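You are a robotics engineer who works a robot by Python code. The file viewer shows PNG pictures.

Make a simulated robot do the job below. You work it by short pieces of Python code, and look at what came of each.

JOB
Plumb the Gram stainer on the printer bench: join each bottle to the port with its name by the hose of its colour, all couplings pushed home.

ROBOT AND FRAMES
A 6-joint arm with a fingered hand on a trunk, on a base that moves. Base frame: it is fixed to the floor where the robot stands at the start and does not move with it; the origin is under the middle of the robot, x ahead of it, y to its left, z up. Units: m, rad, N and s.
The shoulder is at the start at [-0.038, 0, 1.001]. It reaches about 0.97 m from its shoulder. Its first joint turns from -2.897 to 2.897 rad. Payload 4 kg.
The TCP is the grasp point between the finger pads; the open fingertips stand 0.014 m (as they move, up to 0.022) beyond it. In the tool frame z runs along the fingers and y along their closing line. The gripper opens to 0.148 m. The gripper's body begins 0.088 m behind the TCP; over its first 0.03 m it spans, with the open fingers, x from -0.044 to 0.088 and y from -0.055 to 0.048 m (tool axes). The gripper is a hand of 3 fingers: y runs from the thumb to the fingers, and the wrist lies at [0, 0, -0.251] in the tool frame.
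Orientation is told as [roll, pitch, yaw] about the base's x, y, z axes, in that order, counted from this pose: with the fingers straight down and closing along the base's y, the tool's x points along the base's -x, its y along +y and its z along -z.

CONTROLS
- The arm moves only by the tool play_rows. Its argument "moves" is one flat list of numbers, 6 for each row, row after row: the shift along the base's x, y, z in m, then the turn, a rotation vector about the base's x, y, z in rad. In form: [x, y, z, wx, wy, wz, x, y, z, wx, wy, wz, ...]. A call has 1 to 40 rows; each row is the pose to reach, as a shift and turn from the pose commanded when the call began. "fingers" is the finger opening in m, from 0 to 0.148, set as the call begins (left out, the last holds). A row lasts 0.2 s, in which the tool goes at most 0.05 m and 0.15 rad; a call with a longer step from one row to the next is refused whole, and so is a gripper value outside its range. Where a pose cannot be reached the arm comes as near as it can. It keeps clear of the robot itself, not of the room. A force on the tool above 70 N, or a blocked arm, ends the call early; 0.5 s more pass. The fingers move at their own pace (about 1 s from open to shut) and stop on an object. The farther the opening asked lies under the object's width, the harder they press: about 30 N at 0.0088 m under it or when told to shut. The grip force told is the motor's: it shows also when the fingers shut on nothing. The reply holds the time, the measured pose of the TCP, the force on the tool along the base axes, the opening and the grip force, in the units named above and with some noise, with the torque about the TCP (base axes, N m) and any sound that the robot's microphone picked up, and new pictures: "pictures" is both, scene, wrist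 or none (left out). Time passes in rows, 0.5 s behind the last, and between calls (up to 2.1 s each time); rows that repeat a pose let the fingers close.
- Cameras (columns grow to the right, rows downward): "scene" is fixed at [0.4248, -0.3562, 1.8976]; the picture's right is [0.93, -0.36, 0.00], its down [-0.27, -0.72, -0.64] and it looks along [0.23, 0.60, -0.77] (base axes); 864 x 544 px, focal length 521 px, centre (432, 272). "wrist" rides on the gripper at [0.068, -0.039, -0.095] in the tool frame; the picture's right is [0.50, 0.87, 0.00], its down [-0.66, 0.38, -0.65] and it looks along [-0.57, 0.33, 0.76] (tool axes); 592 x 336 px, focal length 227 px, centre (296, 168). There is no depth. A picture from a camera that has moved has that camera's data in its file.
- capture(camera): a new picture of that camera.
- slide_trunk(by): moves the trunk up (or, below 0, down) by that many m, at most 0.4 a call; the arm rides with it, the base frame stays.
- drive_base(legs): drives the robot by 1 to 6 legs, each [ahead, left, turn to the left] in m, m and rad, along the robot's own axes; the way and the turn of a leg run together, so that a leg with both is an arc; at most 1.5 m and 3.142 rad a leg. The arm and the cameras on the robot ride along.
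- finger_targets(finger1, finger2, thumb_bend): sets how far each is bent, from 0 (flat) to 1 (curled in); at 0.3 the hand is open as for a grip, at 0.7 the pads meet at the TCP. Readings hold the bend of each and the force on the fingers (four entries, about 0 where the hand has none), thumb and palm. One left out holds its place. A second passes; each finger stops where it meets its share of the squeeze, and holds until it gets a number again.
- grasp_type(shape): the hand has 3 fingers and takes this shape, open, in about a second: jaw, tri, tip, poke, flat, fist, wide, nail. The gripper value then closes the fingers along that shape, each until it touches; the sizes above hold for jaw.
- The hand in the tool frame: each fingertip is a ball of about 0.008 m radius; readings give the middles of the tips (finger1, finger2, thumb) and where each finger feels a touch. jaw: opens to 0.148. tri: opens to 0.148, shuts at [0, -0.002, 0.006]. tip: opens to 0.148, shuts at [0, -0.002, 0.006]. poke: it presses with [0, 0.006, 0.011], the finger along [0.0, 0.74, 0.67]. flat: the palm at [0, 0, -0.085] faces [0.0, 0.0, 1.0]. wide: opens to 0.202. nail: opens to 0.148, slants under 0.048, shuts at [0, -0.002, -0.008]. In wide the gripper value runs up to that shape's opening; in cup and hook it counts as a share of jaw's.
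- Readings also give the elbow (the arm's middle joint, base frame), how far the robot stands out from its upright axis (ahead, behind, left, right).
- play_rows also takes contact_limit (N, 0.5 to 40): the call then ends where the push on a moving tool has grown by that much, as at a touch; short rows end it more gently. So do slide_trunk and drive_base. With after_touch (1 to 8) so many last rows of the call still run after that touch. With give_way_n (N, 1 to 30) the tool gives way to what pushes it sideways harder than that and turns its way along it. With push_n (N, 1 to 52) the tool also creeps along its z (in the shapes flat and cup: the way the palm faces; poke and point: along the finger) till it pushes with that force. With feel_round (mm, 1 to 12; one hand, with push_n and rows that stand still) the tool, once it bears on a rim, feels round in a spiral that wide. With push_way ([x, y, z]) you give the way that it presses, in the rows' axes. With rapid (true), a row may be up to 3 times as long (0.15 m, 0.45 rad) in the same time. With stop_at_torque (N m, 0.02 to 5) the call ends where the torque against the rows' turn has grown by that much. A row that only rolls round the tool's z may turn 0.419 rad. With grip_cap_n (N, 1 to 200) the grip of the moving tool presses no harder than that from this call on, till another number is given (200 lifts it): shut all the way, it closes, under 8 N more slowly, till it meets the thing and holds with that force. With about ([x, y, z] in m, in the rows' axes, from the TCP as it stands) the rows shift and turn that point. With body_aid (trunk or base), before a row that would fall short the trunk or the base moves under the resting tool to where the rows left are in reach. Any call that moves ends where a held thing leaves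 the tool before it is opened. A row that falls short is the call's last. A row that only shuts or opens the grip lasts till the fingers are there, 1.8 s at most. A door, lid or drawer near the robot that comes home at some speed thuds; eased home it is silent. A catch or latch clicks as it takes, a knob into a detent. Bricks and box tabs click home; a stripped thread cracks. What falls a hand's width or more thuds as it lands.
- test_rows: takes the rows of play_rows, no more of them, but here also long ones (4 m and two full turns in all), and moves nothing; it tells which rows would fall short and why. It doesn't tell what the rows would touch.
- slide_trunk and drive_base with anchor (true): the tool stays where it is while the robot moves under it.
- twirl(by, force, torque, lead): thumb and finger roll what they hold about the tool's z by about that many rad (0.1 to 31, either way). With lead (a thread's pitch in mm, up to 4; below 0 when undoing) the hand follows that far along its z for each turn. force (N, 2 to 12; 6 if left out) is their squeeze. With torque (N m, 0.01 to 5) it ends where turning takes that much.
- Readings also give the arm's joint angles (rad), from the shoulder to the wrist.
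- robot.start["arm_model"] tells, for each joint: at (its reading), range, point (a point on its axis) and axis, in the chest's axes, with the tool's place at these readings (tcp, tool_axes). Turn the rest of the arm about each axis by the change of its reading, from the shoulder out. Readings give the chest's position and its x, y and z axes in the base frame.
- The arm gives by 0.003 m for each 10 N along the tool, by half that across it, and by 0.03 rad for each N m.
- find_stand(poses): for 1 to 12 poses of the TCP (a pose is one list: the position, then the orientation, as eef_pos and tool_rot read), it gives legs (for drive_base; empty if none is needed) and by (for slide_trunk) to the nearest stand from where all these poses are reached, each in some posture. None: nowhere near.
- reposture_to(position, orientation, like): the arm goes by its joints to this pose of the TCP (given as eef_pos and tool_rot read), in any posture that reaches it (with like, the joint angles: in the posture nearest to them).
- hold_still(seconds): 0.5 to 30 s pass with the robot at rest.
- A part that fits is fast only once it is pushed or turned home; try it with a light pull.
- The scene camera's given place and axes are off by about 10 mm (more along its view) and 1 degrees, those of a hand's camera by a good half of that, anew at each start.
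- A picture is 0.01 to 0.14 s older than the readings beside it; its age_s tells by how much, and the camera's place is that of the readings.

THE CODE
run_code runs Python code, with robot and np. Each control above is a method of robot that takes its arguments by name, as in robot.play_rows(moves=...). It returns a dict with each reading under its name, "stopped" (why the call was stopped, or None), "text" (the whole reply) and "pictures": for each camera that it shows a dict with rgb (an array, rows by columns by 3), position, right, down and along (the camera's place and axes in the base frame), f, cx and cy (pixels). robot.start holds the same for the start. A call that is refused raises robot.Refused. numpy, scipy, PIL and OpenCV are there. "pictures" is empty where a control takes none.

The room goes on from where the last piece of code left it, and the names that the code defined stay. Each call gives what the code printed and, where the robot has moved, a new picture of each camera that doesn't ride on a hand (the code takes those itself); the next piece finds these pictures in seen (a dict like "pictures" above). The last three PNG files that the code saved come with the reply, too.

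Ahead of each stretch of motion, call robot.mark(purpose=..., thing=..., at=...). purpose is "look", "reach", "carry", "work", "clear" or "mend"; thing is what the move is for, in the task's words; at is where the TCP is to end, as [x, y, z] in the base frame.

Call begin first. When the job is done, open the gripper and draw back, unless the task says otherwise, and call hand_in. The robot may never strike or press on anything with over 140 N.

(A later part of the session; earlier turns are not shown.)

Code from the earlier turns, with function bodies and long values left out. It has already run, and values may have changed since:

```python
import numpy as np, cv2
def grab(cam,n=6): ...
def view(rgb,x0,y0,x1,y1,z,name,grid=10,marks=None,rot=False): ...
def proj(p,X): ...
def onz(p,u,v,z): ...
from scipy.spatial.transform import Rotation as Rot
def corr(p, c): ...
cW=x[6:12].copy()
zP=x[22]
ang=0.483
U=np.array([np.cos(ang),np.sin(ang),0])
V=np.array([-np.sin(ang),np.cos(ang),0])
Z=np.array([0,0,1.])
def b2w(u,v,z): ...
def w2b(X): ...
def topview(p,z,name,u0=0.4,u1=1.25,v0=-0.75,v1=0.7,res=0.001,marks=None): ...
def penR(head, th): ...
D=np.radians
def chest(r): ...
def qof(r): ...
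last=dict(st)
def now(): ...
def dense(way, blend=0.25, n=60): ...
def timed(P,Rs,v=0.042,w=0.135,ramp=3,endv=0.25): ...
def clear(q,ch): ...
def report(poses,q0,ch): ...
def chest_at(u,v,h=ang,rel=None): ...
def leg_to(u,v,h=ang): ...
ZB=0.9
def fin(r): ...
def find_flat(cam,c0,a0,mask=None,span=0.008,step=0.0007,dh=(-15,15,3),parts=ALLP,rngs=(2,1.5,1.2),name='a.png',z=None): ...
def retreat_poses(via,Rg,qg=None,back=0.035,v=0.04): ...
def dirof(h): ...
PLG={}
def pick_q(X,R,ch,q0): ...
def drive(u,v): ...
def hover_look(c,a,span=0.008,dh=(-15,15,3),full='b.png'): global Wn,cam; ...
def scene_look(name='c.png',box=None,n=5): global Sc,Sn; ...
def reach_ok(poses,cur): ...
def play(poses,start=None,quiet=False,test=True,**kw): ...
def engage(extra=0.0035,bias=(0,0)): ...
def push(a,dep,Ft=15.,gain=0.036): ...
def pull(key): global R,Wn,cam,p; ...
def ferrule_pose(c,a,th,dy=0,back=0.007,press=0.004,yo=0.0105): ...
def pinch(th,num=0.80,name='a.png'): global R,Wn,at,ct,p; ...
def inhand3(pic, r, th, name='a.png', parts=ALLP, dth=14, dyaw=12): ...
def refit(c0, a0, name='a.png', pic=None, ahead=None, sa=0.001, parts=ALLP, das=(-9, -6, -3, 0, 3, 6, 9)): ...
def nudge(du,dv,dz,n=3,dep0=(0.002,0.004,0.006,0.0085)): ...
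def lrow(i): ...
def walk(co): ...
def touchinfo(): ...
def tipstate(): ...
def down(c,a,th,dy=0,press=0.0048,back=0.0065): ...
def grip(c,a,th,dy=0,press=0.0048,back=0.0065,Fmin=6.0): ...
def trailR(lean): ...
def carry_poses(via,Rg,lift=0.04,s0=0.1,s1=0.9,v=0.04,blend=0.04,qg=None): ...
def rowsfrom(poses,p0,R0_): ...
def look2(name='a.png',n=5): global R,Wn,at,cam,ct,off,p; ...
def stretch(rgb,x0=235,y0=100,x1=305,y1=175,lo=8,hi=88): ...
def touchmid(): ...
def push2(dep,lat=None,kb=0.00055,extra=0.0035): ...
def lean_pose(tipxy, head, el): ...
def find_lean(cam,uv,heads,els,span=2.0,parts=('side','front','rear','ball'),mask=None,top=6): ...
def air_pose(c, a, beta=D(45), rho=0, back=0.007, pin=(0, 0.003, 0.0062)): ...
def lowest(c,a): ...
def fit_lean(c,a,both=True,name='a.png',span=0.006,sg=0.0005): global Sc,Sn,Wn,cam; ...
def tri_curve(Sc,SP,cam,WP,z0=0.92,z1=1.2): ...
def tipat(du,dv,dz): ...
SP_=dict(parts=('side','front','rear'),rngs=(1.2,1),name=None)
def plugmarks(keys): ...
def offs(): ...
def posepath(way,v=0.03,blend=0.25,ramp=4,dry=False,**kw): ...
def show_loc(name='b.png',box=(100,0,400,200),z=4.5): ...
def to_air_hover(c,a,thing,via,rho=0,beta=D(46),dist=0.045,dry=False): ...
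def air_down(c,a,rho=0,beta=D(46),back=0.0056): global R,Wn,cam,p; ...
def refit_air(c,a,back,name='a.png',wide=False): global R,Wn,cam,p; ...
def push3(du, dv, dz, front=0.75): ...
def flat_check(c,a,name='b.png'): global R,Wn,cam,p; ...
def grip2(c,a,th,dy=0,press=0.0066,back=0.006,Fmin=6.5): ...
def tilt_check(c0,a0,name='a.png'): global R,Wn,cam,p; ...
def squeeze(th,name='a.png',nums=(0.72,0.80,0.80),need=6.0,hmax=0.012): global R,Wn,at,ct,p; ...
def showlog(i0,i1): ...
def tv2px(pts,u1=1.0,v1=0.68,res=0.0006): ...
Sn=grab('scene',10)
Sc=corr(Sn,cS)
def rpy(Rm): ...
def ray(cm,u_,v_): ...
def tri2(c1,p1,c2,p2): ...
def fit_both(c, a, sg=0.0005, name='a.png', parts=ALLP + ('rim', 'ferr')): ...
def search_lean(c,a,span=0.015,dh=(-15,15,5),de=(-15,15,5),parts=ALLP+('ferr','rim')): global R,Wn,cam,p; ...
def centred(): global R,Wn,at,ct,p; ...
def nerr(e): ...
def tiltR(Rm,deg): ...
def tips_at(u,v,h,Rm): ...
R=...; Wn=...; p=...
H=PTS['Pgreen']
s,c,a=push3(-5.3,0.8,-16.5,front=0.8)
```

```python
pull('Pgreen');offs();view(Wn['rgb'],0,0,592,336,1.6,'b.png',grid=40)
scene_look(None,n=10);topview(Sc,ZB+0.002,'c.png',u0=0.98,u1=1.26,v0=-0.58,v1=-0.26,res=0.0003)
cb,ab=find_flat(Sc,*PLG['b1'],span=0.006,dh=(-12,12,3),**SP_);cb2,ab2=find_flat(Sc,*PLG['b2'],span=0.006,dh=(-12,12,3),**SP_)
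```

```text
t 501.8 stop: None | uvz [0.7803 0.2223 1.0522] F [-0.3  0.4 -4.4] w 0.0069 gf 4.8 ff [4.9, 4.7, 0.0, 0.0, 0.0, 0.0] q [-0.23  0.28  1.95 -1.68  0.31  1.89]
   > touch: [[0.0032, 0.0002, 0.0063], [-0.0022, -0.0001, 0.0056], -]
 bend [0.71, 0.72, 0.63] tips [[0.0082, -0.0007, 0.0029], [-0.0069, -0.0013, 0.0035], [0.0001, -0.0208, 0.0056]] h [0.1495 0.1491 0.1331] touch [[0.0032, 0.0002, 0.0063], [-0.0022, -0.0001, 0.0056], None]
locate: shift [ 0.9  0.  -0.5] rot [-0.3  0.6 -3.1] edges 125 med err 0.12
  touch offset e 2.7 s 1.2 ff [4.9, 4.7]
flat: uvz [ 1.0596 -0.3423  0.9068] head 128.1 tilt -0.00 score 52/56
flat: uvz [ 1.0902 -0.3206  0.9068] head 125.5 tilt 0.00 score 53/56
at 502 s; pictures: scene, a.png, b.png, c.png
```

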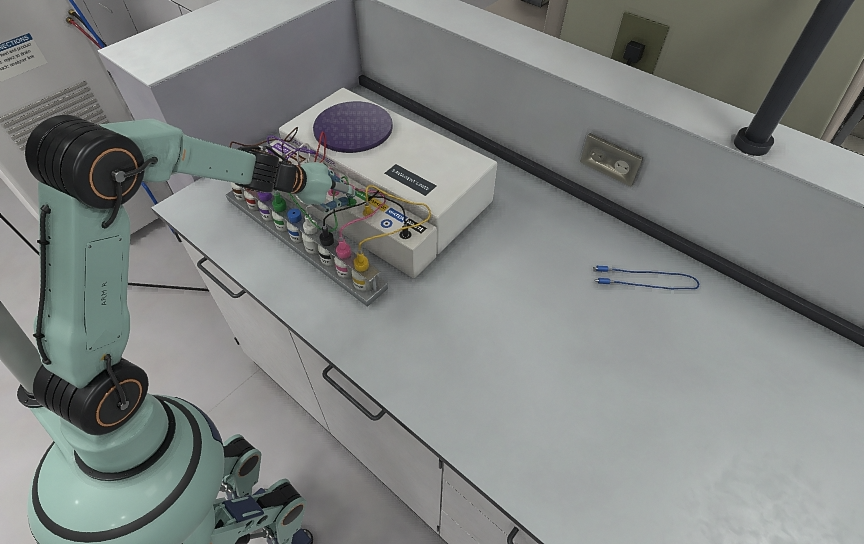

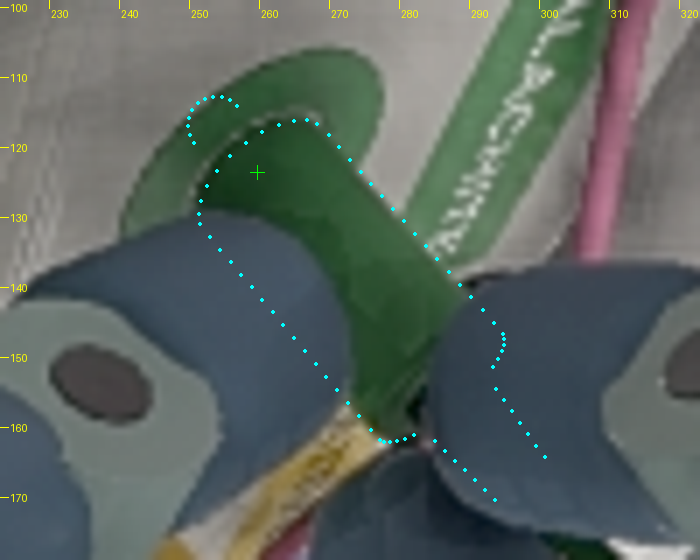

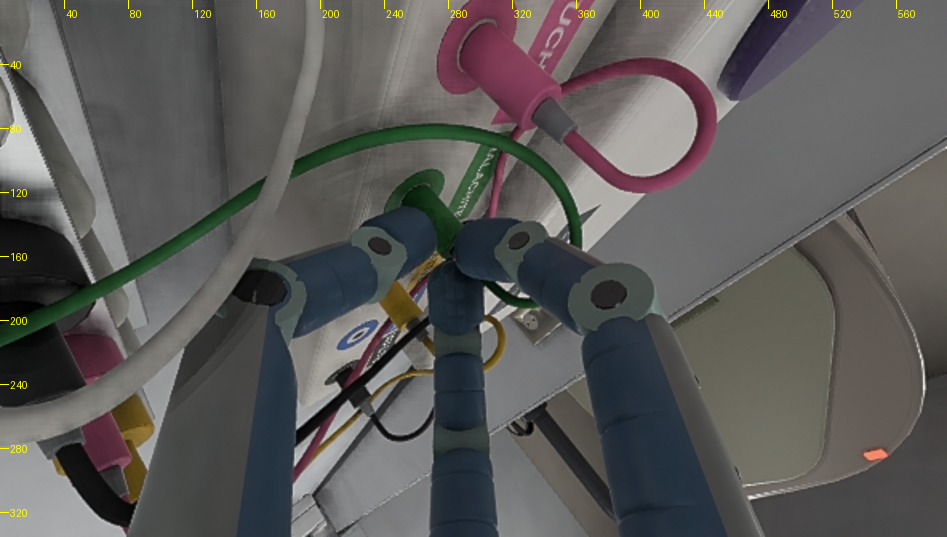

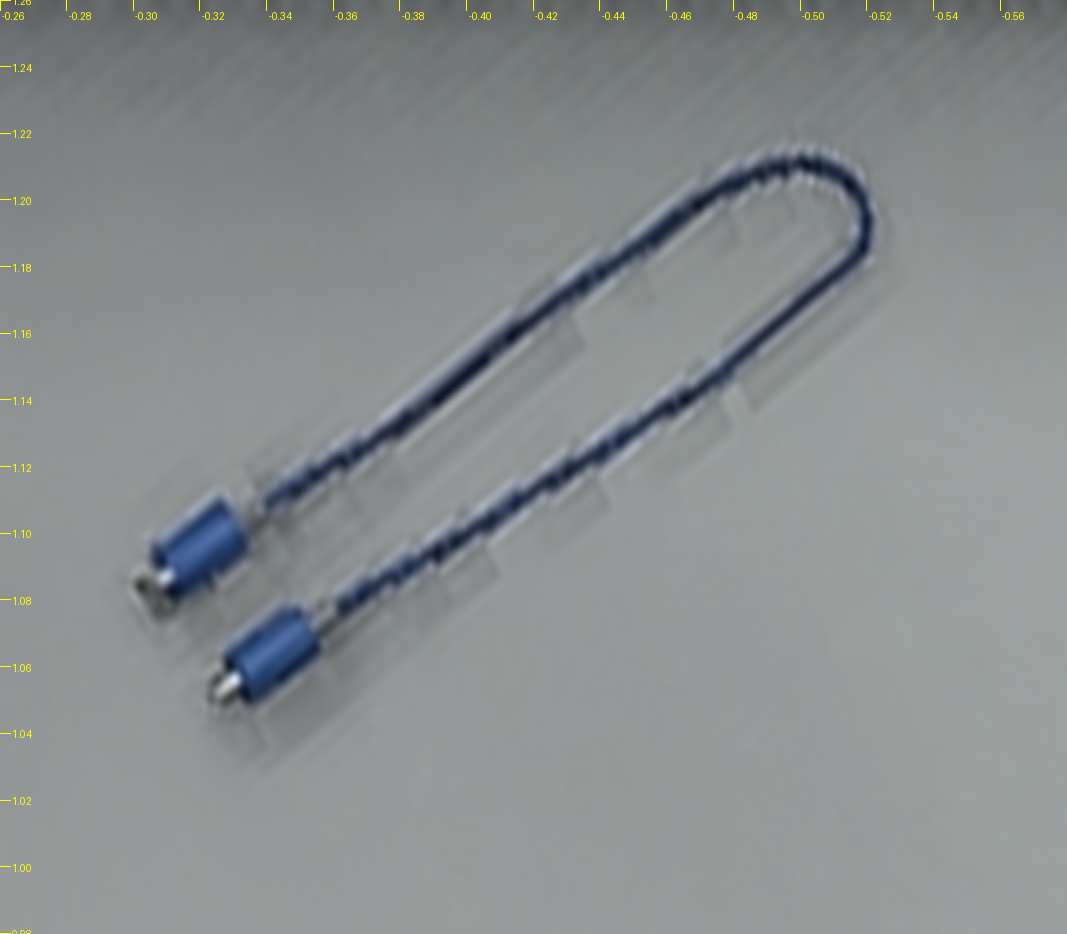

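```python
TIPO=np.array([[0.071,0.041,0.006],[-0.071,0.041,0.006],[0,-0.082,0.006]])
def hookR(h,th,rho): return penR(D(h),D(th))@Rot.from_rotvec([0,0,D(rho)]).as_matrix()
def hook_pose(u,v,hgt,Rm,tip=TIPO[0]): return b2w(u,v,ZB+0.008+hgt)-Rm@tip,Rm
fd=np.array([0.866*np.sin(D(27)),0.5*np.sin(D(27)),np.cos(D(27))])
for bv in (-0.42,-0.47,-0.52):
  ch=chest_at(0.262,bv)
  for h,th,rho in ((18,20,25),(22,22,20),(22,24,15),(26,22,15)):
    X_,R_=hook_pose(1.163,-0.463,0,hookR(h,th,rho));q=pick_q(X_,R_,ch,qof(last))
    print(bv,(h,th,rho),'tips h',((TIPO@R_.T+X_)[:,2]-ZB).round(3),'slope %.0f'%np.degrees(np.arcsin(-(R_@fd)[2])),'wrist',w2b(X_-0.251*R_[:,2]).round(3),None if q is None else (q.round(2),np.round(clear(q,ch),3)))
```

```text
-0.42 (18, 20, 25) tips h [0.008 0.064 0.141] slope 41 wrist [ 0.941 -0.486  1.059] (array([0.1 , 1.22, 0.62, 1.64, 0.39, 1.8 ]), array([0.038, 8.   ]))
-0.42 (22, 22, 20) tips h [0.008 0.053 0.138] slope 41 wrist [ 0.944 -0.495  1.063] (array([0.11, 1.24, 0.55, 1.45, 0.46, 1.87]), array([0.037, 8.   ]))
-0.42 (22, 24, 15) tips h [0.008 0.042 0.133] slope 41 wrist [ 0.945 -0.488  1.065] (array([0.1 , 1.24, 0.55, 1.36, 0.46, 1.87]), array([0.036, 8.   ]))
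-0.42 (26, 22, 15) tips h [0.008 0.042 0.135] slope 39 wrist [ 0.943 -0.506  1.058] (array([0.13, 1.25, 0.55, 1.45, 0.54, 1.75]), array([0.035, 8.   ]))
-0.47 (18, 20, 25) tips h [0.008 0.064 0.141] slope 41 wrist [ 0.941 -0.486  1.059] (array([0.03, 1.2 , 0.66, 1.74, 0.32, 1.72]), array([0.038, 8.   ]))
-0.47 (22, 22, 20) tips h [0.008 0.053 0.138] slope 41 wrist [ 0.944 -0.495  1.063] (array([0.04, 1.21, 0.61, 1.52, 0.39, 1.82]), array([0.037, 8.   ]))
-0.47 (22, 24, 15) tips h [0.008 0.042 0.133] slope 41 wrist [ 0.945 -0.488  1.065] (array([0.03, 1.22, 0.6 , 1.4 , 0.38, 1.85]), array([0.036, 8.   ]))
-0.47 (26, 22, 15) tips h [0.008 0.042 0.135] slope 39 wrist [ 0.943 -0.506  1.058] (array([0.06, 1.22, 0.61, 1.52, 0.47, 1.7 ]), array([0.035, 8.   ]))
-0.52 (18, 20, 25) tips h [0.008 0.064 0.141] slope 41 wrist [ 0.941 -0.486  1.059] (array([-0.04,  1.2 ,  0.65,  1.79,  0.26,  1.68]), array([0.038, 8.   ]))
-0.52 (22, 22, 20) tips h [0.008 0.053 0.138] slope 41 wrist [ 0.944 -0.495  1.063] (array([-0.03,  1.21,  0.61,  1.53,  0.32,  1.82]), array([0.037, 8.   ]))
-0.52 (22, 24, 15) tips h [0.008 0.042 0.133] slope 41 wrist [ 0.945 -0.488  1.065] (array([-0.04,  1.22,  0.59,  1.38,  0.32,  1.89]), array([0.036, 8.   ]))
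-0.52 (26, 22, 15) tips h [0.008 0.042 0.135] slope 39 wrist [ 0.943 -0.506  1.058] (array([-0.01,  1.21,  0.63,  1.54,  0.4 ,  1.69]), array([0.035, 8.   ]))
at 502 s; pictures: none, as the robot has not moved
```

```python
Rk=hookR(20,23,22);Xk,_=hook_pose(1.163,-0.463,0,Rk)
poses=retreat_poses([b2w(0.70,0.225,1.19),b2w(0.76,0.20,1.25),b2w(0.89,0.185,1.23)],Rk,back=0.045);ok,Q=report(poses[3:],qof(last),chest(last))
print(ok,reach_ok(poses,(p,R)),leg_to(0.258,-0.47),w2b(Xk))
if ok:
    robot.mark(purpose='reach',thing='blue hose, to swing it round within reach',at=Xk.tolist())
    r=play(poses,start=(p,R),fingers=0.026)
    if not r['stopped']:
        r=drive(0.258,-0.47);print(w2b(np.r_[r['robot x, y, heading'][:2],0]),r['robot x, y, heading'][2]-ang)
        if not r['stopped']:
            cur=now();Xh=Xk+0.03*Z-0.004*U
            poses=timed(*dense([cur,(Xh+0.08*Z-0.03*U,Rk),(Xh,Rk)],blend=0.25),v=0.036,ramp=3);ok,Q=report(poses+[(Xk,Rk)],qof(last),chest(last))
            if ok:
                r=play(poses,start=cur,fingers=0.148);fin(r);Wn=grab('wrist',4);view(Wn['rgb'],0,0,592,336,1.6,'b.png',grid=40)
```

```text
rows 29 err 0.0000 margin [2.58 1.39 0.48 1.26 1.61 1.22] min|j6| 0.33 maxstep 0.15 clear 0.030 (part 10,row 0) qend [0.09 0.29 1.58 1.6  0.4  1.76]
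True True [0.0724353169461404, -0.6152476968298143, 0.0] [ 1.1643 -0.4088  0.9698]
t 508.7 stop: None | uvz [0.8887 0.1856 1.2321] F [-0.2  0.1  0.1] w 0.0263 gf 0.0 ff [0.0, 0.1, 0.0, 0.0, 0.0, 0.1] q [0.09 0.29 1.57 1.55 0.41 1.81]
t 514.5 stop: None | uvz [ 0.9662 -0.428   1.2307] F [0.  0.4 0. ] w 0.0263 gf 0.0 ff [0.1, 0.1, 0.0, 0.1, 0.0, 0.0] q [0.09 0.29 1.57 1.55 0.41 1.8 ]
[ 0.2571 -0.4656  0.    ] 0.01100000000000001
rows 12 err 0.0000 margin [2.78 0.79 0.44 1.21 1.6  0.88] min|j6| 0.35 maxstep 0.15 clear 0.038 (part 8,row 11) qend [0.03 1.27 0.48 1.28 0.36 2.12]
t 517.2 stop: None | uvz [ 1.1635 -0.41    1.0012] F [ 0.4 -0.8 -0.8] w 0.1475 gf 0.2 ff [0.0, 0.1, 0.0, 0.0, 0.0, 0.1] q [0.04 1.19 0.55 1.27 0.37 2.13]
 bend [0.3, 0.3, 0.3] tips [[0.0709, 0.0408, 0.0052], [-0.0715, 0.0407, 0.0065], [-0.0004, -0.0833, 0.0061]] h [0.04   0.0883 0.1703] touch None
at 517 s; pictures: scene, b.png
```

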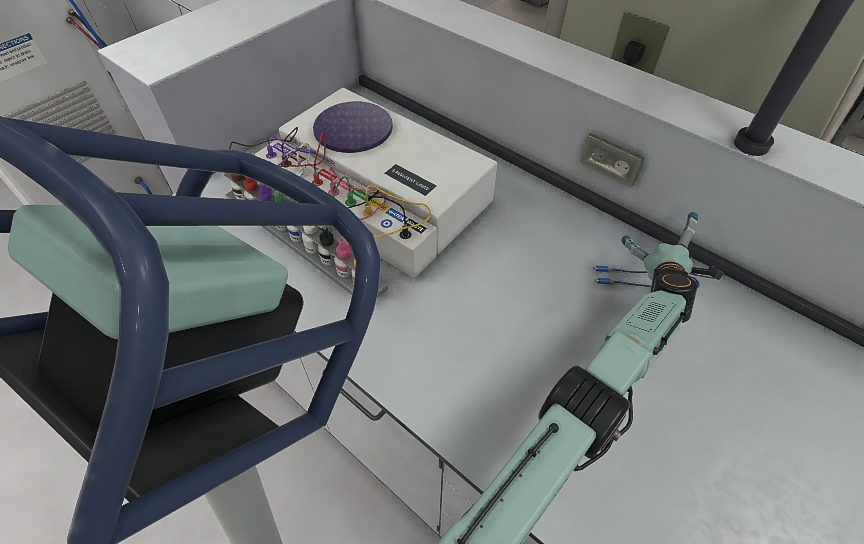

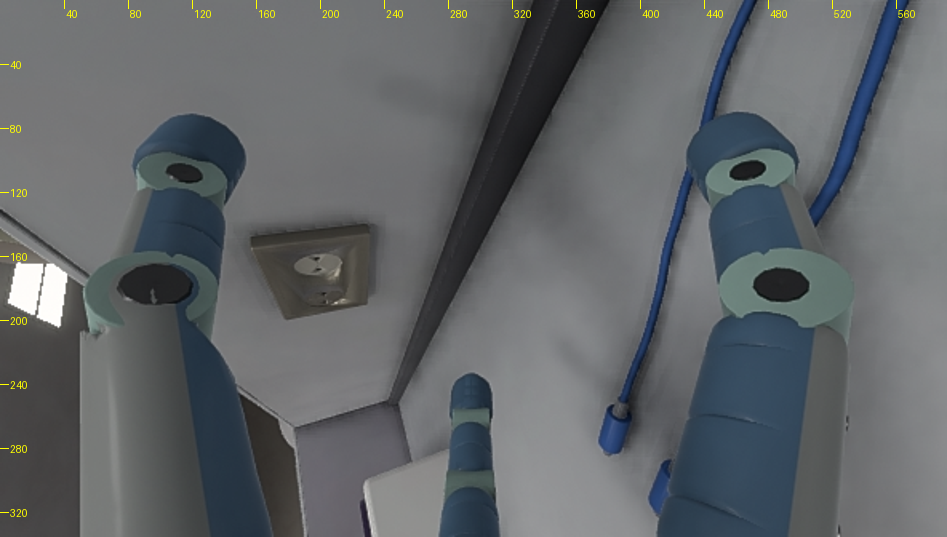

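```python
cam=corr(Wn,cW);p,R=now()
for nm,pts in (('near',[(897,0),(880,50),(860,115),(840,180),(818,218)]),('far',[(748,0),(722,65),(708,115),(680,200),(660,290),(640,360)])):
    print(nm,[w2b(onz(cam,x/1.6,y/1.6,ZB+0.002)).round(3)[:2].tolist() for x,y in pts])
print('tip',w2b(p+R@TIPO[0]))
def smooth_path(pts,n=200):
    from scipy.interpolate import CubicSpline
    pts=np.array(pts,float);t=np.r_[0,np.cumsum(np.linalg.norm(np.diff(pts,axis=0),axis=1))];return CubicSpline(t,pts,bc_type='natural')(np.linspace(0,t[-1],n)),t[-1]
```

```text
near [[1.176, -0.497], [1.169, -0.489], [1.158, -0.477], [1.146, -0.464], [1.14, -0.454]]
far [[1.212, -0.479], [1.203, -0.462], [1.193, -0.449], [1.175, -0.421], [1.147, -0.387], [1.123, -0.353]]
tip [ 1.1626 -0.4643  0.9395]
at 517 s; pictures: none, as the robot has not moved
```

```python
Xk,_=hook_pose(1.166,-0.456,-0.001,Rk);cur=now()
poses=timed(*dense([cur,(Xk+0.012*Z,Rk),(Xk,Rk)],blend=0.1),v=0.012,ramp=2,endv=0.3);ok,Q=report(poses,qof(last),chest(last));print(reach_ok(poses,cur))
if ok:
    r=play(poses,start=cur);fin(r);p,R=now();print('tip',w2b(p+R@np.array(r['fingertips'][0])));Wn=grab('wrist',4);view(Wn['rgb'],0,0,592,336,1.6,'b.png',grid=40)
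```

```text
rows 5 err 0.0000 margin [2.83 0.76 0.39 1.62 1.64 0.79] min|j6| 0.36 maxstep 0.03 clear 0.037 (part 8,row 4) qend [0.02 1.3  0.42 1.2  0.36 2.2 ]
True
t 518.5 stop: None | uvz [ 1.1648 -0.4005  0.9704] F [-0.7  0.4  1.7] w 0.1474 gf 0.2 ff [1.2, 0.1, 0.0, 0.1, 0.0, 0.0] q [0.03 1.27 0.47 1.25 0.35 2.15]
   > touch: [[0.0757, 0.0486, 0.0123], -, -]
 bend [0.31, 0.3, 0.3] tips [[0.0705, 0.0404, 0.0061], [-0.0715, 0.0407, 0.0065], [-0.0004, -0.0833, 0.0061]] h [0.0091 0.0579 0.1391] touch [[0.0757, 0.0486, 0.0123], None, None]
tip [ 1.1636 -0.4542  0.9091]
at 519 s; pictures: scene, b.png
```

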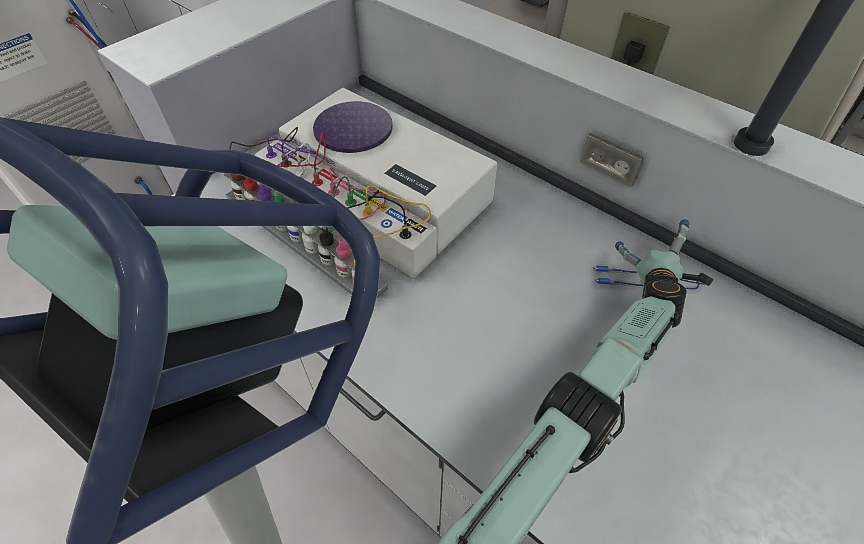

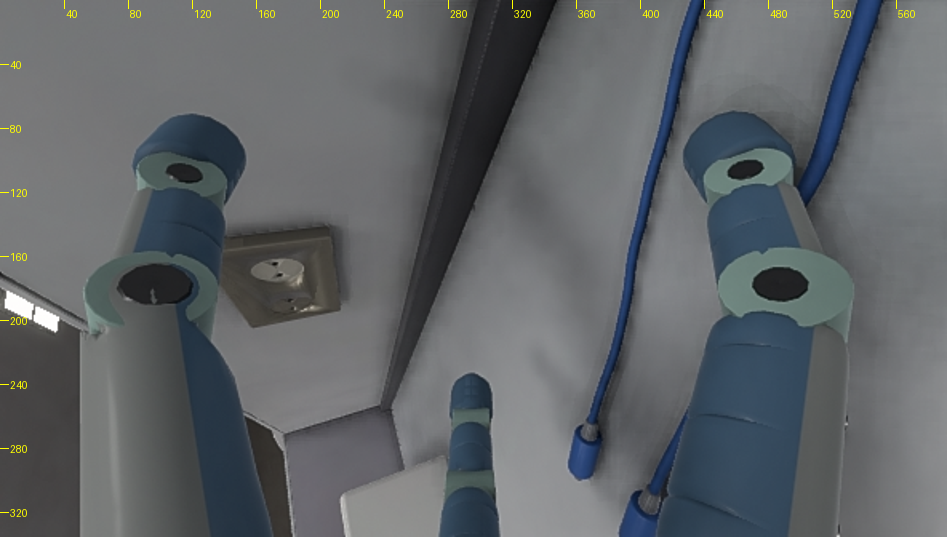

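```python
PP,Ln=smooth_path([(1.166,-0.456),(1.14,-0.477),(1.09,-0.50),(1.02,-0.507),(0.955,-0.488),(0.912,-0.46)])
N=19;vel=np.minimum(1,np.minimum(np.arange(1,N+1)/3.,np.arange(N,0,-1)/3.));ss=np.cumsum(vel)/vel.sum();poses=[]
for s in ss:
    uv=PP[int(round(s*(len(PP)-1)))];k=min(1,s*1.3);Rm=hookR(20+14*s,23+10*k,22+2*k);poses.append(hook_pose(uv[0],uv[1],-0.001-0.0007*k,Rm))
ok,Q=report(poses,qof(last),chest(last));print(Ln,ok,reach_ok(poses,(Xk,Rk)),((TIPO@poses[-1][1].T+poses[-1][0])[:,2]-ZB).round(3))
if ok:
    robot.mark(purpose='work',thing='draw the blue hose round so its coupling can be gripped',at=poses[-1][0].tolist())
    r=play(poses,start=(Xk,Rk),test=False,push_n=2.0,push_way=[0,0,-1]);fin(r);p,R=now();print('tip',w2b(p+R@np.array(r['fingertips'][0])))
    Wn=grab('wrist',4);view(Wn['rgb'],0,0,592,336,1.6,'b.png',grid=40);scene_look('c.png',dict(u0=0.8,u1=1.26,v0=-0.66,v1=-0.2,res=0.0005))
```

```text
rows 19 err 0.0000 margin [2.71 0.8  0.46 0.88 1.37 0.89] min|j6| 0.36 maxstep 0.14 clear 0.038 (part 8,row 0) qend [0.11 0.61 1.8  1.98 0.63 1.09]
0.27783980916126905 True True [0.006 0.055 0.125]
t 522.9 stop: None | uvz [ 0.9093 -0.4025  0.9689] F [0.7 0.1 0.4] w 0.1478 gf 0.0 ff [0.5, 0.0, 0.1, 0.0, 0.0, 0.0] q [0.11 0.59 1.81 1.97 0.63 1.1 ]
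   > touch: [[0.0757, 0.0504, 0.0122], -, -]
 bend [0.3, 0.3, 0.3] tips [[0.0714, 0.0417, 0.0059], [-0.0715, 0.0407, 0.0065], [-0.0004, -0.0833, 0.0061]] h [0.0094 0.0586 0.1295] touch [[0.0757, 0.0504, 0.0122], None, None]
tip [ 0.9098 -0.4602  0.9094]
at 523 s; pictures: scene, b.png, c.png
```

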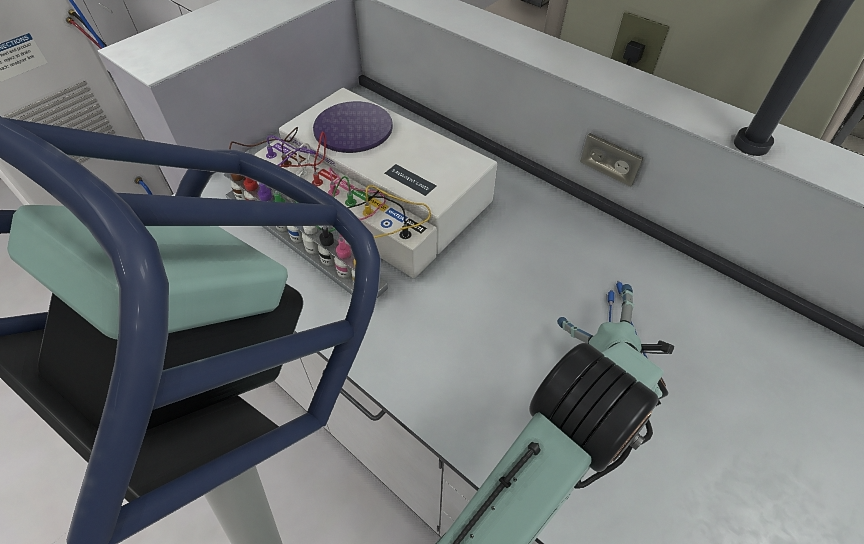

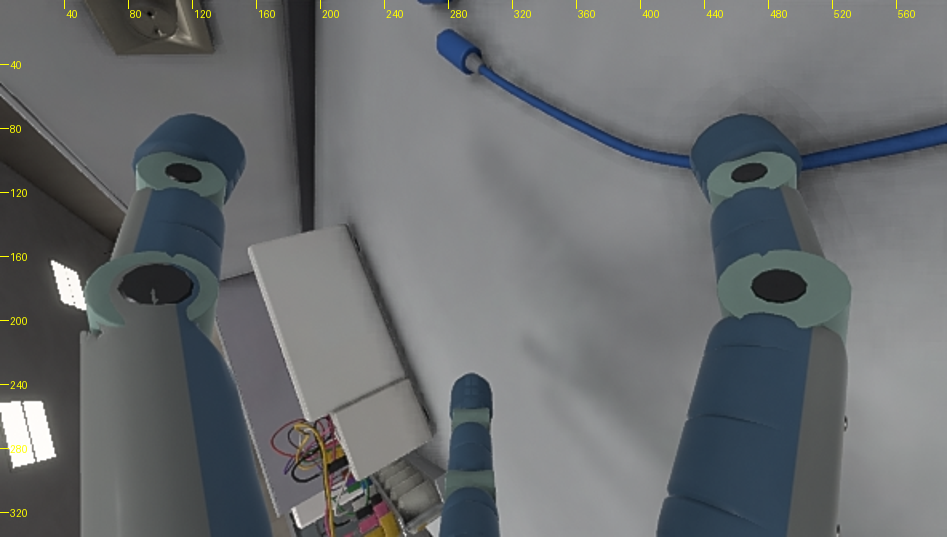

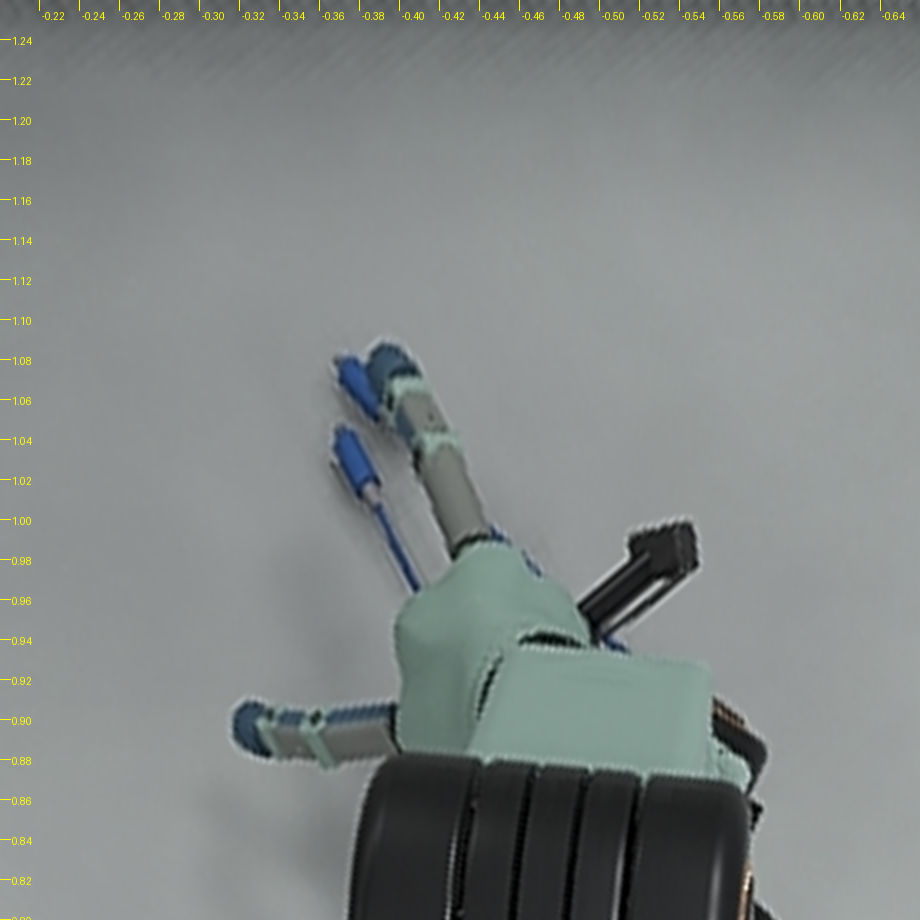

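```python
c,a=find_flat(Sc,b2w(1.03,-0.378,zP),dirof(25),span=0.006,dh=(-15,15,3),**SP_)
c=c+0.004*V;TH=D(45)
Xg,Rg=ferrule_pose(c,a,TH,0);Xh=Xg-0.04*Rg[:,2]+0.006*Z;cur=now()
way=[(cur[0]+0.022*Z+0.006*U,cur[1]),(Xh+0.035*Z-0.02*a,Rg),(Xh,Rg)]
poses=timed(*dense([cur]+way,blend=0.15),v=0.026,ramp=2);ok,Q=report(poses+[(Xg,Rg)],qof(last),chest(last))
print([round(((TIPO@Rm.T+X_)[:,2]-ZB).min(),3) for X_,Rm in poses])
if ok:
    robot.mark(purpose='reach',thing='coupling of the blue hose',at=Xg.tolist())
    r=play(poses,start=cur,fingers=0.026);fin(r);c,a=hover_look(c,a,span=0.014,dh=(-15,24,3))
```

```text
flat: uvz [ 1.0275 -0.3781  0.9068] head 27.4 tilt 0.00 score 54/56
rows 8 err 0.0000 margin [2.75 1.21 0.77 0.92 1.39 1.4 ] min|j6| 0.35 maxstep 0.24 clear 0.015 (part 8,row 7) qend [0.   0.85 1.3  1.22 0.35 1.6 ]
[np.float64(0.021), np.float64(0.036), np.float64(0.042), np.float64(0.049), np.float64(0.037), np.float64(0.022), np.float64(0.017)]
t 524.8 stop: None | uvz [ 0.9822 -0.397   0.9499] F [-0.6  0.9  0.2] w 0.0382 gf 0.6 ff [0.1, 0.0, 0.1, 0.0, 0.1, 0.1] q [0.03 0.73 1.43 1.25 0.37 1.56]
 bend [0.62, 0.62, 0.57] tips [[0.0196, 0.0122, 0.0053], [-0.0196, 0.0115, 0.0061], [0.0007, -0.0321, 0.006]] h [0.0374 0.0375 0.0683] touch None
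flat: uvz [ 1.0283 -0.3707  0.9066] head 26.8 tilt -0.00 score 64/67
at 525 s; pictures: scene, a.png, b.png
```

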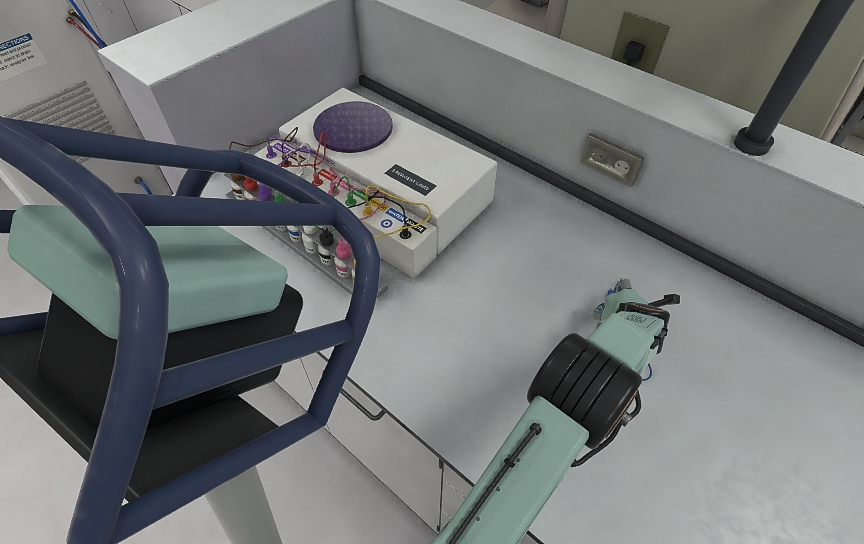

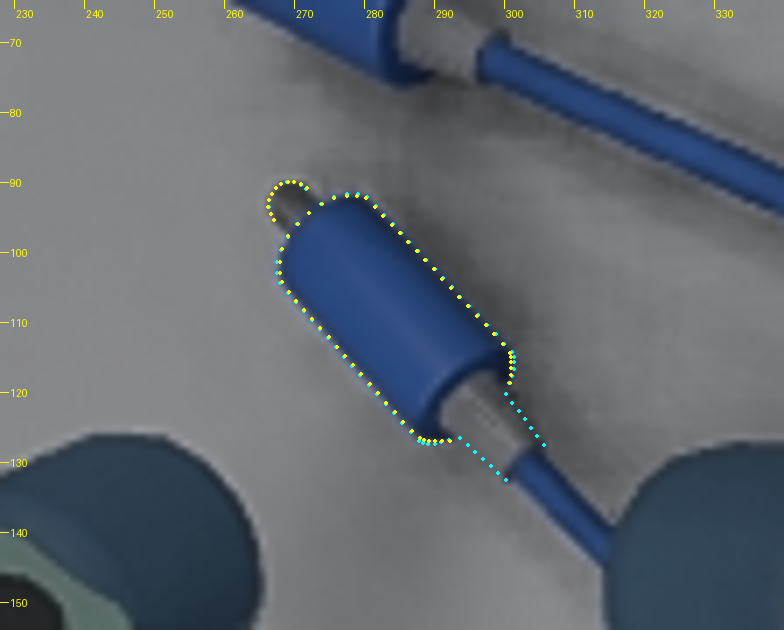

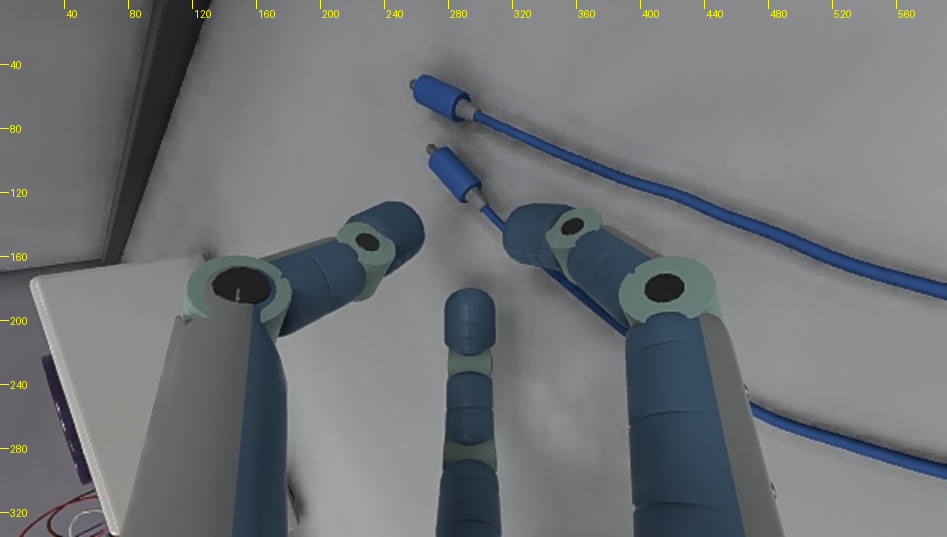

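```python
import inspect
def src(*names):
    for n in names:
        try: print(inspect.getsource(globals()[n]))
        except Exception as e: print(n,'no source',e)
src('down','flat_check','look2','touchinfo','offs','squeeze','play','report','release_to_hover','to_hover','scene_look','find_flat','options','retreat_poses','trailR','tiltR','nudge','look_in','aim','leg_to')
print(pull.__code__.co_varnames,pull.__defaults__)
print(c,a,TH)
print(last['text'])
Wn=grab('wrist',5);view(Wn['rgb'],0,0,592,336,1.6,'b.png',grid=40)
Sn=grab('scene',5);view(Sn['rgb'],0,0,864,544,1.5,'a.png',grid=50)
```

```text
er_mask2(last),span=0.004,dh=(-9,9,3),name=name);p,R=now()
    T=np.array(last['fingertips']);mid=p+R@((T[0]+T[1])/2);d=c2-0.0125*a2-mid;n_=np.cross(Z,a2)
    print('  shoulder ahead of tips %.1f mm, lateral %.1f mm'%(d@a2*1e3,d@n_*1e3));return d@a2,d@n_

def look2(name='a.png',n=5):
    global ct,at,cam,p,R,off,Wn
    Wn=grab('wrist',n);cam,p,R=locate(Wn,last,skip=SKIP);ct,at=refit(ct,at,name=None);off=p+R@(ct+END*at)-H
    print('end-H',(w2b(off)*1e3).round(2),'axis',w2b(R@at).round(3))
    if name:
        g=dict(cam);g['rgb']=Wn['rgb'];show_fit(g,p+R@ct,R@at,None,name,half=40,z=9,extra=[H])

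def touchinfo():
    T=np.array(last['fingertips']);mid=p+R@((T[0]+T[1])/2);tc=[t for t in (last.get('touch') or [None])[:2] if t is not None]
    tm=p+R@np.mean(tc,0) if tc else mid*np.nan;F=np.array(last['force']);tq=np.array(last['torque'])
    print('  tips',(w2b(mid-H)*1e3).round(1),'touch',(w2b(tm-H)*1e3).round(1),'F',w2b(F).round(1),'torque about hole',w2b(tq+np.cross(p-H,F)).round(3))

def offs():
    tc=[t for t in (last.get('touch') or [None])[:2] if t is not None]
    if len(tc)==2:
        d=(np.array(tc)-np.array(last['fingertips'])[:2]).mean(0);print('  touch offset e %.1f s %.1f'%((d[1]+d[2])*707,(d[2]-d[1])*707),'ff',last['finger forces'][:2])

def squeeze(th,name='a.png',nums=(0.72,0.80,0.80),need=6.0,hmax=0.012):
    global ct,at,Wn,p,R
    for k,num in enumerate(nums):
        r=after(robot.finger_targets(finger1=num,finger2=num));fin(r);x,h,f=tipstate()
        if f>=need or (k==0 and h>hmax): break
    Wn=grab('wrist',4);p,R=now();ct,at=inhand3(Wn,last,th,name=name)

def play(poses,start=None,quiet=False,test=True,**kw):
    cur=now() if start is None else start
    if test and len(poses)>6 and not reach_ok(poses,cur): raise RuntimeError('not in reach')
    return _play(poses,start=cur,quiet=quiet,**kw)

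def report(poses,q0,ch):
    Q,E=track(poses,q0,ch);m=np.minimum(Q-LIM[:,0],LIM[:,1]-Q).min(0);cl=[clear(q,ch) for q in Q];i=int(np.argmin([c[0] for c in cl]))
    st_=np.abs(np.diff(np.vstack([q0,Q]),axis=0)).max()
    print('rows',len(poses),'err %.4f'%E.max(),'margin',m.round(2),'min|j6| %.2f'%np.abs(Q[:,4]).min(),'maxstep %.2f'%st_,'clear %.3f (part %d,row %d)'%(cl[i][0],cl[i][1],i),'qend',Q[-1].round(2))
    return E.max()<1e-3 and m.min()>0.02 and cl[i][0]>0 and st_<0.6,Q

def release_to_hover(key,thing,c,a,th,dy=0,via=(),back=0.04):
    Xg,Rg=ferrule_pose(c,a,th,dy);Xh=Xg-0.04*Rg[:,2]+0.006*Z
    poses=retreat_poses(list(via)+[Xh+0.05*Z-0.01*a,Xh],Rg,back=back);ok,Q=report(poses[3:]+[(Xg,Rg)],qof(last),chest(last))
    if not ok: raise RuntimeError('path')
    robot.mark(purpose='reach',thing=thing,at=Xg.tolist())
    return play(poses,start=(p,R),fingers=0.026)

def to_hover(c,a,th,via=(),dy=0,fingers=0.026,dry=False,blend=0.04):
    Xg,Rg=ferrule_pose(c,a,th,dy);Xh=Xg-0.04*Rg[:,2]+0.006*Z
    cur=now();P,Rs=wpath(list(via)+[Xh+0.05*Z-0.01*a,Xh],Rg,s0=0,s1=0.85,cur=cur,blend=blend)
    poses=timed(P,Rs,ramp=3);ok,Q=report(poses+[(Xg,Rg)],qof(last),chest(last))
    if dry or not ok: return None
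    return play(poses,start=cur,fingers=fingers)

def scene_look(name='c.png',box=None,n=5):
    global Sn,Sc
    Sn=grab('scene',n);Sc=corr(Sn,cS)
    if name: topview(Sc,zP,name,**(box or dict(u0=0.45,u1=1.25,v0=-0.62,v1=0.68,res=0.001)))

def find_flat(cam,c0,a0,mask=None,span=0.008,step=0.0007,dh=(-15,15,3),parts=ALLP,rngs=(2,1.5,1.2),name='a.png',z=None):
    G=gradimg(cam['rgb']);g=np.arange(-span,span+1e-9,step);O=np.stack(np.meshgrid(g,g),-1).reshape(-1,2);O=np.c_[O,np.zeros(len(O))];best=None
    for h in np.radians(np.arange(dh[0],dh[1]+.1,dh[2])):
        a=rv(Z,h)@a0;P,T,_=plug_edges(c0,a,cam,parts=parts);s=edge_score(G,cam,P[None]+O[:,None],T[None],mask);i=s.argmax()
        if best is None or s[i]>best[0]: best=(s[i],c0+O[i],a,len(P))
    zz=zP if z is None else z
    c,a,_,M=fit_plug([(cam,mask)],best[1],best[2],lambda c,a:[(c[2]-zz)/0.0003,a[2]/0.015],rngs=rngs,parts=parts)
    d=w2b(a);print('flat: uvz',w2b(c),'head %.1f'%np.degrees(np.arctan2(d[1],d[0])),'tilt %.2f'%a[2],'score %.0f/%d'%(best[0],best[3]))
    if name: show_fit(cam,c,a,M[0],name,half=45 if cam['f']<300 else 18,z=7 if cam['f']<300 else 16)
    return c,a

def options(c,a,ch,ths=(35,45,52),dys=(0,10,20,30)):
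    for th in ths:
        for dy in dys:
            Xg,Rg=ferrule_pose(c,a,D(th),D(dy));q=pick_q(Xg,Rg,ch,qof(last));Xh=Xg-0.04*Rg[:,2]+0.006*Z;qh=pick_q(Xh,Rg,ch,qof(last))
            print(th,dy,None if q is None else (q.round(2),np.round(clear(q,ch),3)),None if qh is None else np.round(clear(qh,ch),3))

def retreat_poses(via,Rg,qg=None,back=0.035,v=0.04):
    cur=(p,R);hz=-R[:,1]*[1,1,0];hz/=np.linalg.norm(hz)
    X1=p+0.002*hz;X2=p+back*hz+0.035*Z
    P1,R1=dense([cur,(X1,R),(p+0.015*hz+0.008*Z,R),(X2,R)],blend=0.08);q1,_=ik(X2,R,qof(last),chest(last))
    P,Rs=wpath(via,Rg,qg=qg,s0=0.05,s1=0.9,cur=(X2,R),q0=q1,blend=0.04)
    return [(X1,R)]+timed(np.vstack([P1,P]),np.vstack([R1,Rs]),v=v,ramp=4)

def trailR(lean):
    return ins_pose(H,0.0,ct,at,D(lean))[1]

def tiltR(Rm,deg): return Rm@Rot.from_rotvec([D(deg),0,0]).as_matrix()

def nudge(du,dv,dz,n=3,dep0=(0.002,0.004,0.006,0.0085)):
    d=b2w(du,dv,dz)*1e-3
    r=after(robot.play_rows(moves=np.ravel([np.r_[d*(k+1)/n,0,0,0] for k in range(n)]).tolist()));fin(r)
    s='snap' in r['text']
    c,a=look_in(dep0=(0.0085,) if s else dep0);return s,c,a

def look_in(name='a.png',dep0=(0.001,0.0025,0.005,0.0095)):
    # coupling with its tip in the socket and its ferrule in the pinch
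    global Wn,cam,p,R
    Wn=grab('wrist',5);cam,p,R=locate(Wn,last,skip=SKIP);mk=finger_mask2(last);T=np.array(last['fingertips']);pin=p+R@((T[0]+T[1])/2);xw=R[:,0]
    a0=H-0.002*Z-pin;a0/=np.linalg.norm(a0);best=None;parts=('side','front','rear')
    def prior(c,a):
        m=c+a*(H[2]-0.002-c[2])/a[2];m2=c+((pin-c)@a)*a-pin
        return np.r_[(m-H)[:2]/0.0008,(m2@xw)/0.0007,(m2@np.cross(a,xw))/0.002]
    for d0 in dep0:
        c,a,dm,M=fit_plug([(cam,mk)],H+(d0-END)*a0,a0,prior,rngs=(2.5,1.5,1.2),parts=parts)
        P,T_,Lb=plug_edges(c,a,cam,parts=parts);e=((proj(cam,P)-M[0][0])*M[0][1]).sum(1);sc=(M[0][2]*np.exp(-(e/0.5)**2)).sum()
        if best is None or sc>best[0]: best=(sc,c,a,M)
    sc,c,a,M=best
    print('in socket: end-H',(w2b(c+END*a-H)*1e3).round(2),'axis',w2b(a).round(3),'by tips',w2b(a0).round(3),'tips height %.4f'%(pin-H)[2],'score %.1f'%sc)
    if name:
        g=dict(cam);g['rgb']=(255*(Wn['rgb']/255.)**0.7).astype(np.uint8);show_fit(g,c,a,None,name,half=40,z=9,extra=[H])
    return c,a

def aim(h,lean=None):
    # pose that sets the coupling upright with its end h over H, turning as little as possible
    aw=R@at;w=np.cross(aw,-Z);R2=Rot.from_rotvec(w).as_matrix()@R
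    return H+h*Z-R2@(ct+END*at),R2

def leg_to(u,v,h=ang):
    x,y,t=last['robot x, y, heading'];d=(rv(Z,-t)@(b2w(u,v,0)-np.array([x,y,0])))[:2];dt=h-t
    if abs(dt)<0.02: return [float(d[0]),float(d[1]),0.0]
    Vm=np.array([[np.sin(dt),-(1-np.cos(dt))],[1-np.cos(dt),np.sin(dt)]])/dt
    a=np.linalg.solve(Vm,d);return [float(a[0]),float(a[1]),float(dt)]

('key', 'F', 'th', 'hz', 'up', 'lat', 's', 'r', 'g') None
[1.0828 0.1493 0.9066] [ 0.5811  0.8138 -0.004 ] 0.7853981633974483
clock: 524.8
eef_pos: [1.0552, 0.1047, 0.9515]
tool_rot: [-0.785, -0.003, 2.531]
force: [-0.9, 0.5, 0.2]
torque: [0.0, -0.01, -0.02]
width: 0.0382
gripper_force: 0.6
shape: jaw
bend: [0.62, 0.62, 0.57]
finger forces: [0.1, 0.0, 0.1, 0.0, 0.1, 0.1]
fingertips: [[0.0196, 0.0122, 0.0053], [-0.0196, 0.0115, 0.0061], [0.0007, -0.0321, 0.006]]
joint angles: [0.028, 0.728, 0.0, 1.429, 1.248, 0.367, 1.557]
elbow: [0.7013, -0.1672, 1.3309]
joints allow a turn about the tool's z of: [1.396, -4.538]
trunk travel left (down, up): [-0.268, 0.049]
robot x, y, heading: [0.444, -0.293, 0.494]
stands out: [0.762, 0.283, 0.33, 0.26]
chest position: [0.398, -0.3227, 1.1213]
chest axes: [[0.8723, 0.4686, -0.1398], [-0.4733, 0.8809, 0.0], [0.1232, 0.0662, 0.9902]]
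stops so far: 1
at 525 s; pictures: b.png, a.png
```

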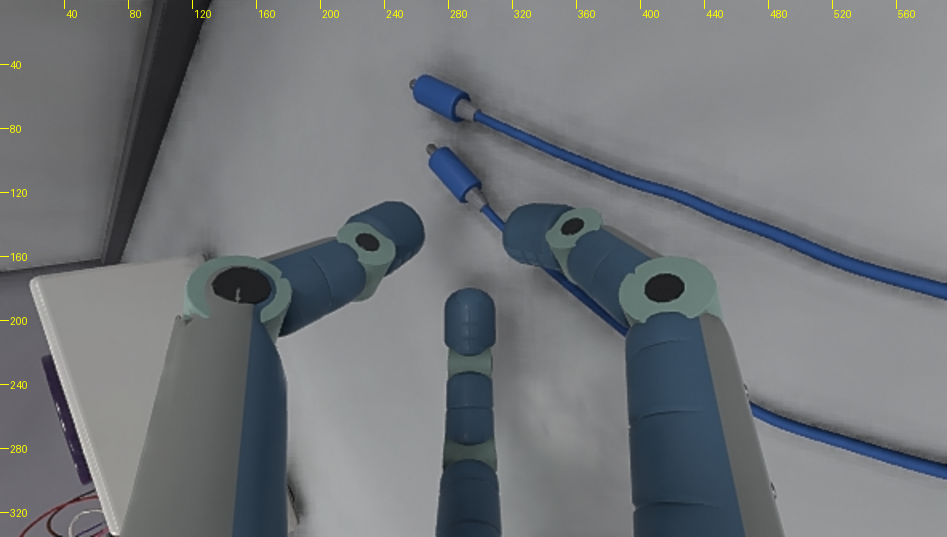

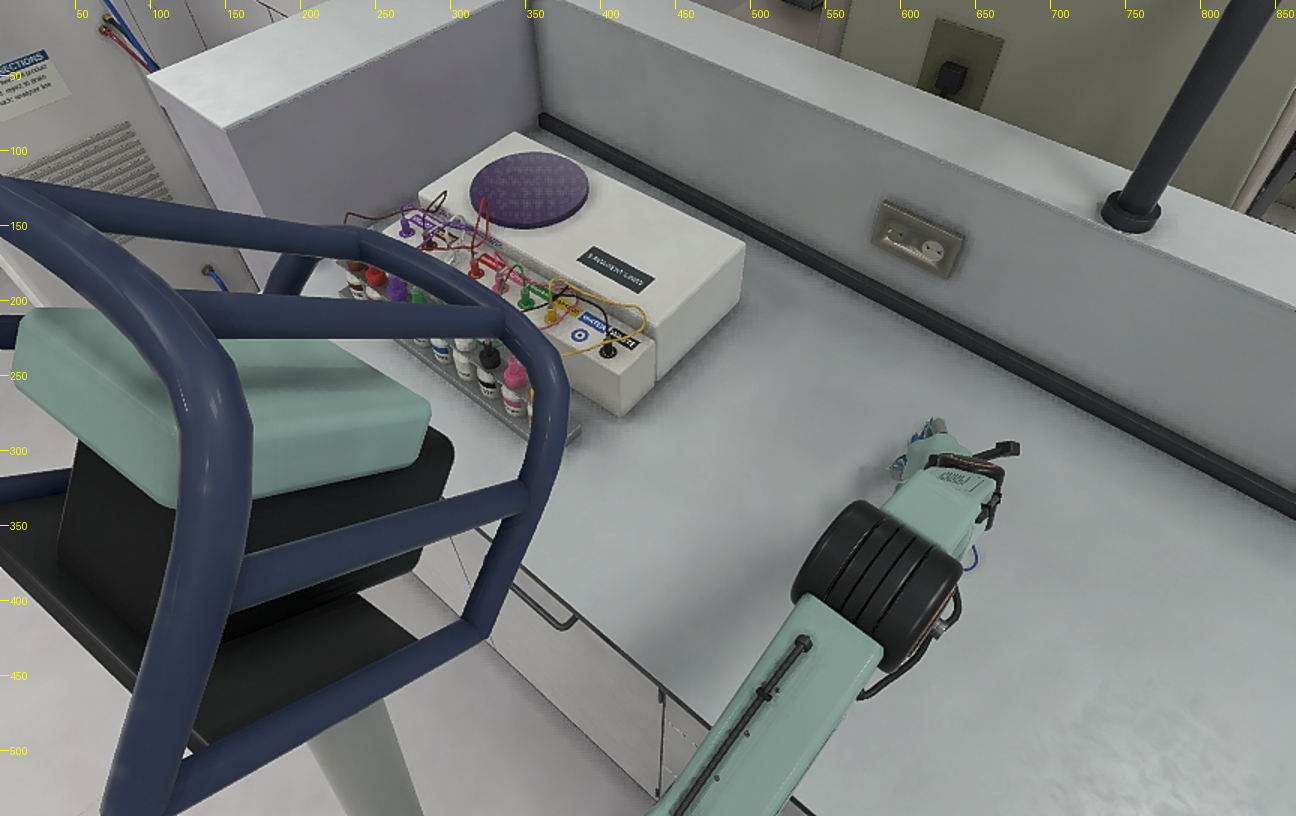

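```python
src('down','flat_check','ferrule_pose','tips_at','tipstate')
c,a=hover_look(c,a,span=0.004)
print(w2b(c))
```

```text
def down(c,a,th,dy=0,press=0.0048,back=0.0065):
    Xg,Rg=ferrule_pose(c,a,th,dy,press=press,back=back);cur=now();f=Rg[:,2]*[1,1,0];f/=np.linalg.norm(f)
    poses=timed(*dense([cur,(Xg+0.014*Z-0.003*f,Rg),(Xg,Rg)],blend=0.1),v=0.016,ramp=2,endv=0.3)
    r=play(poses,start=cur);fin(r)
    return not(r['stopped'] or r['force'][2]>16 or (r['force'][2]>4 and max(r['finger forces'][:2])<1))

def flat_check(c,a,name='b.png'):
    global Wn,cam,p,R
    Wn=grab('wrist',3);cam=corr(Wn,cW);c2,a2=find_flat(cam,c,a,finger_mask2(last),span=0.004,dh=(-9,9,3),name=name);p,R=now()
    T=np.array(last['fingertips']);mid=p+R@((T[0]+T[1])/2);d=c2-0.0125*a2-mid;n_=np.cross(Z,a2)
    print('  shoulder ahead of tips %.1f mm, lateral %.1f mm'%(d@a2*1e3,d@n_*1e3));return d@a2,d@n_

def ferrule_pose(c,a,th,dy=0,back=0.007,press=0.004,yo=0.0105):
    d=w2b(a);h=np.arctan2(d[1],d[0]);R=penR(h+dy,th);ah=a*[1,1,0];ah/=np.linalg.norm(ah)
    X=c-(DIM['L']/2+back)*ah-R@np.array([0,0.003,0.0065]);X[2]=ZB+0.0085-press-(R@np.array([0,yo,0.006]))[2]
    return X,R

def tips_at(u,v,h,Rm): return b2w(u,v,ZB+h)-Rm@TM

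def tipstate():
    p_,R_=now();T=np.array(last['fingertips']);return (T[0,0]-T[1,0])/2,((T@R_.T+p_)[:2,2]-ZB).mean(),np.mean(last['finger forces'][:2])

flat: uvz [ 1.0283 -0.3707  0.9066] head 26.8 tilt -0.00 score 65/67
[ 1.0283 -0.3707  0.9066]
at 525 s; pictures: a.png, b.png
```

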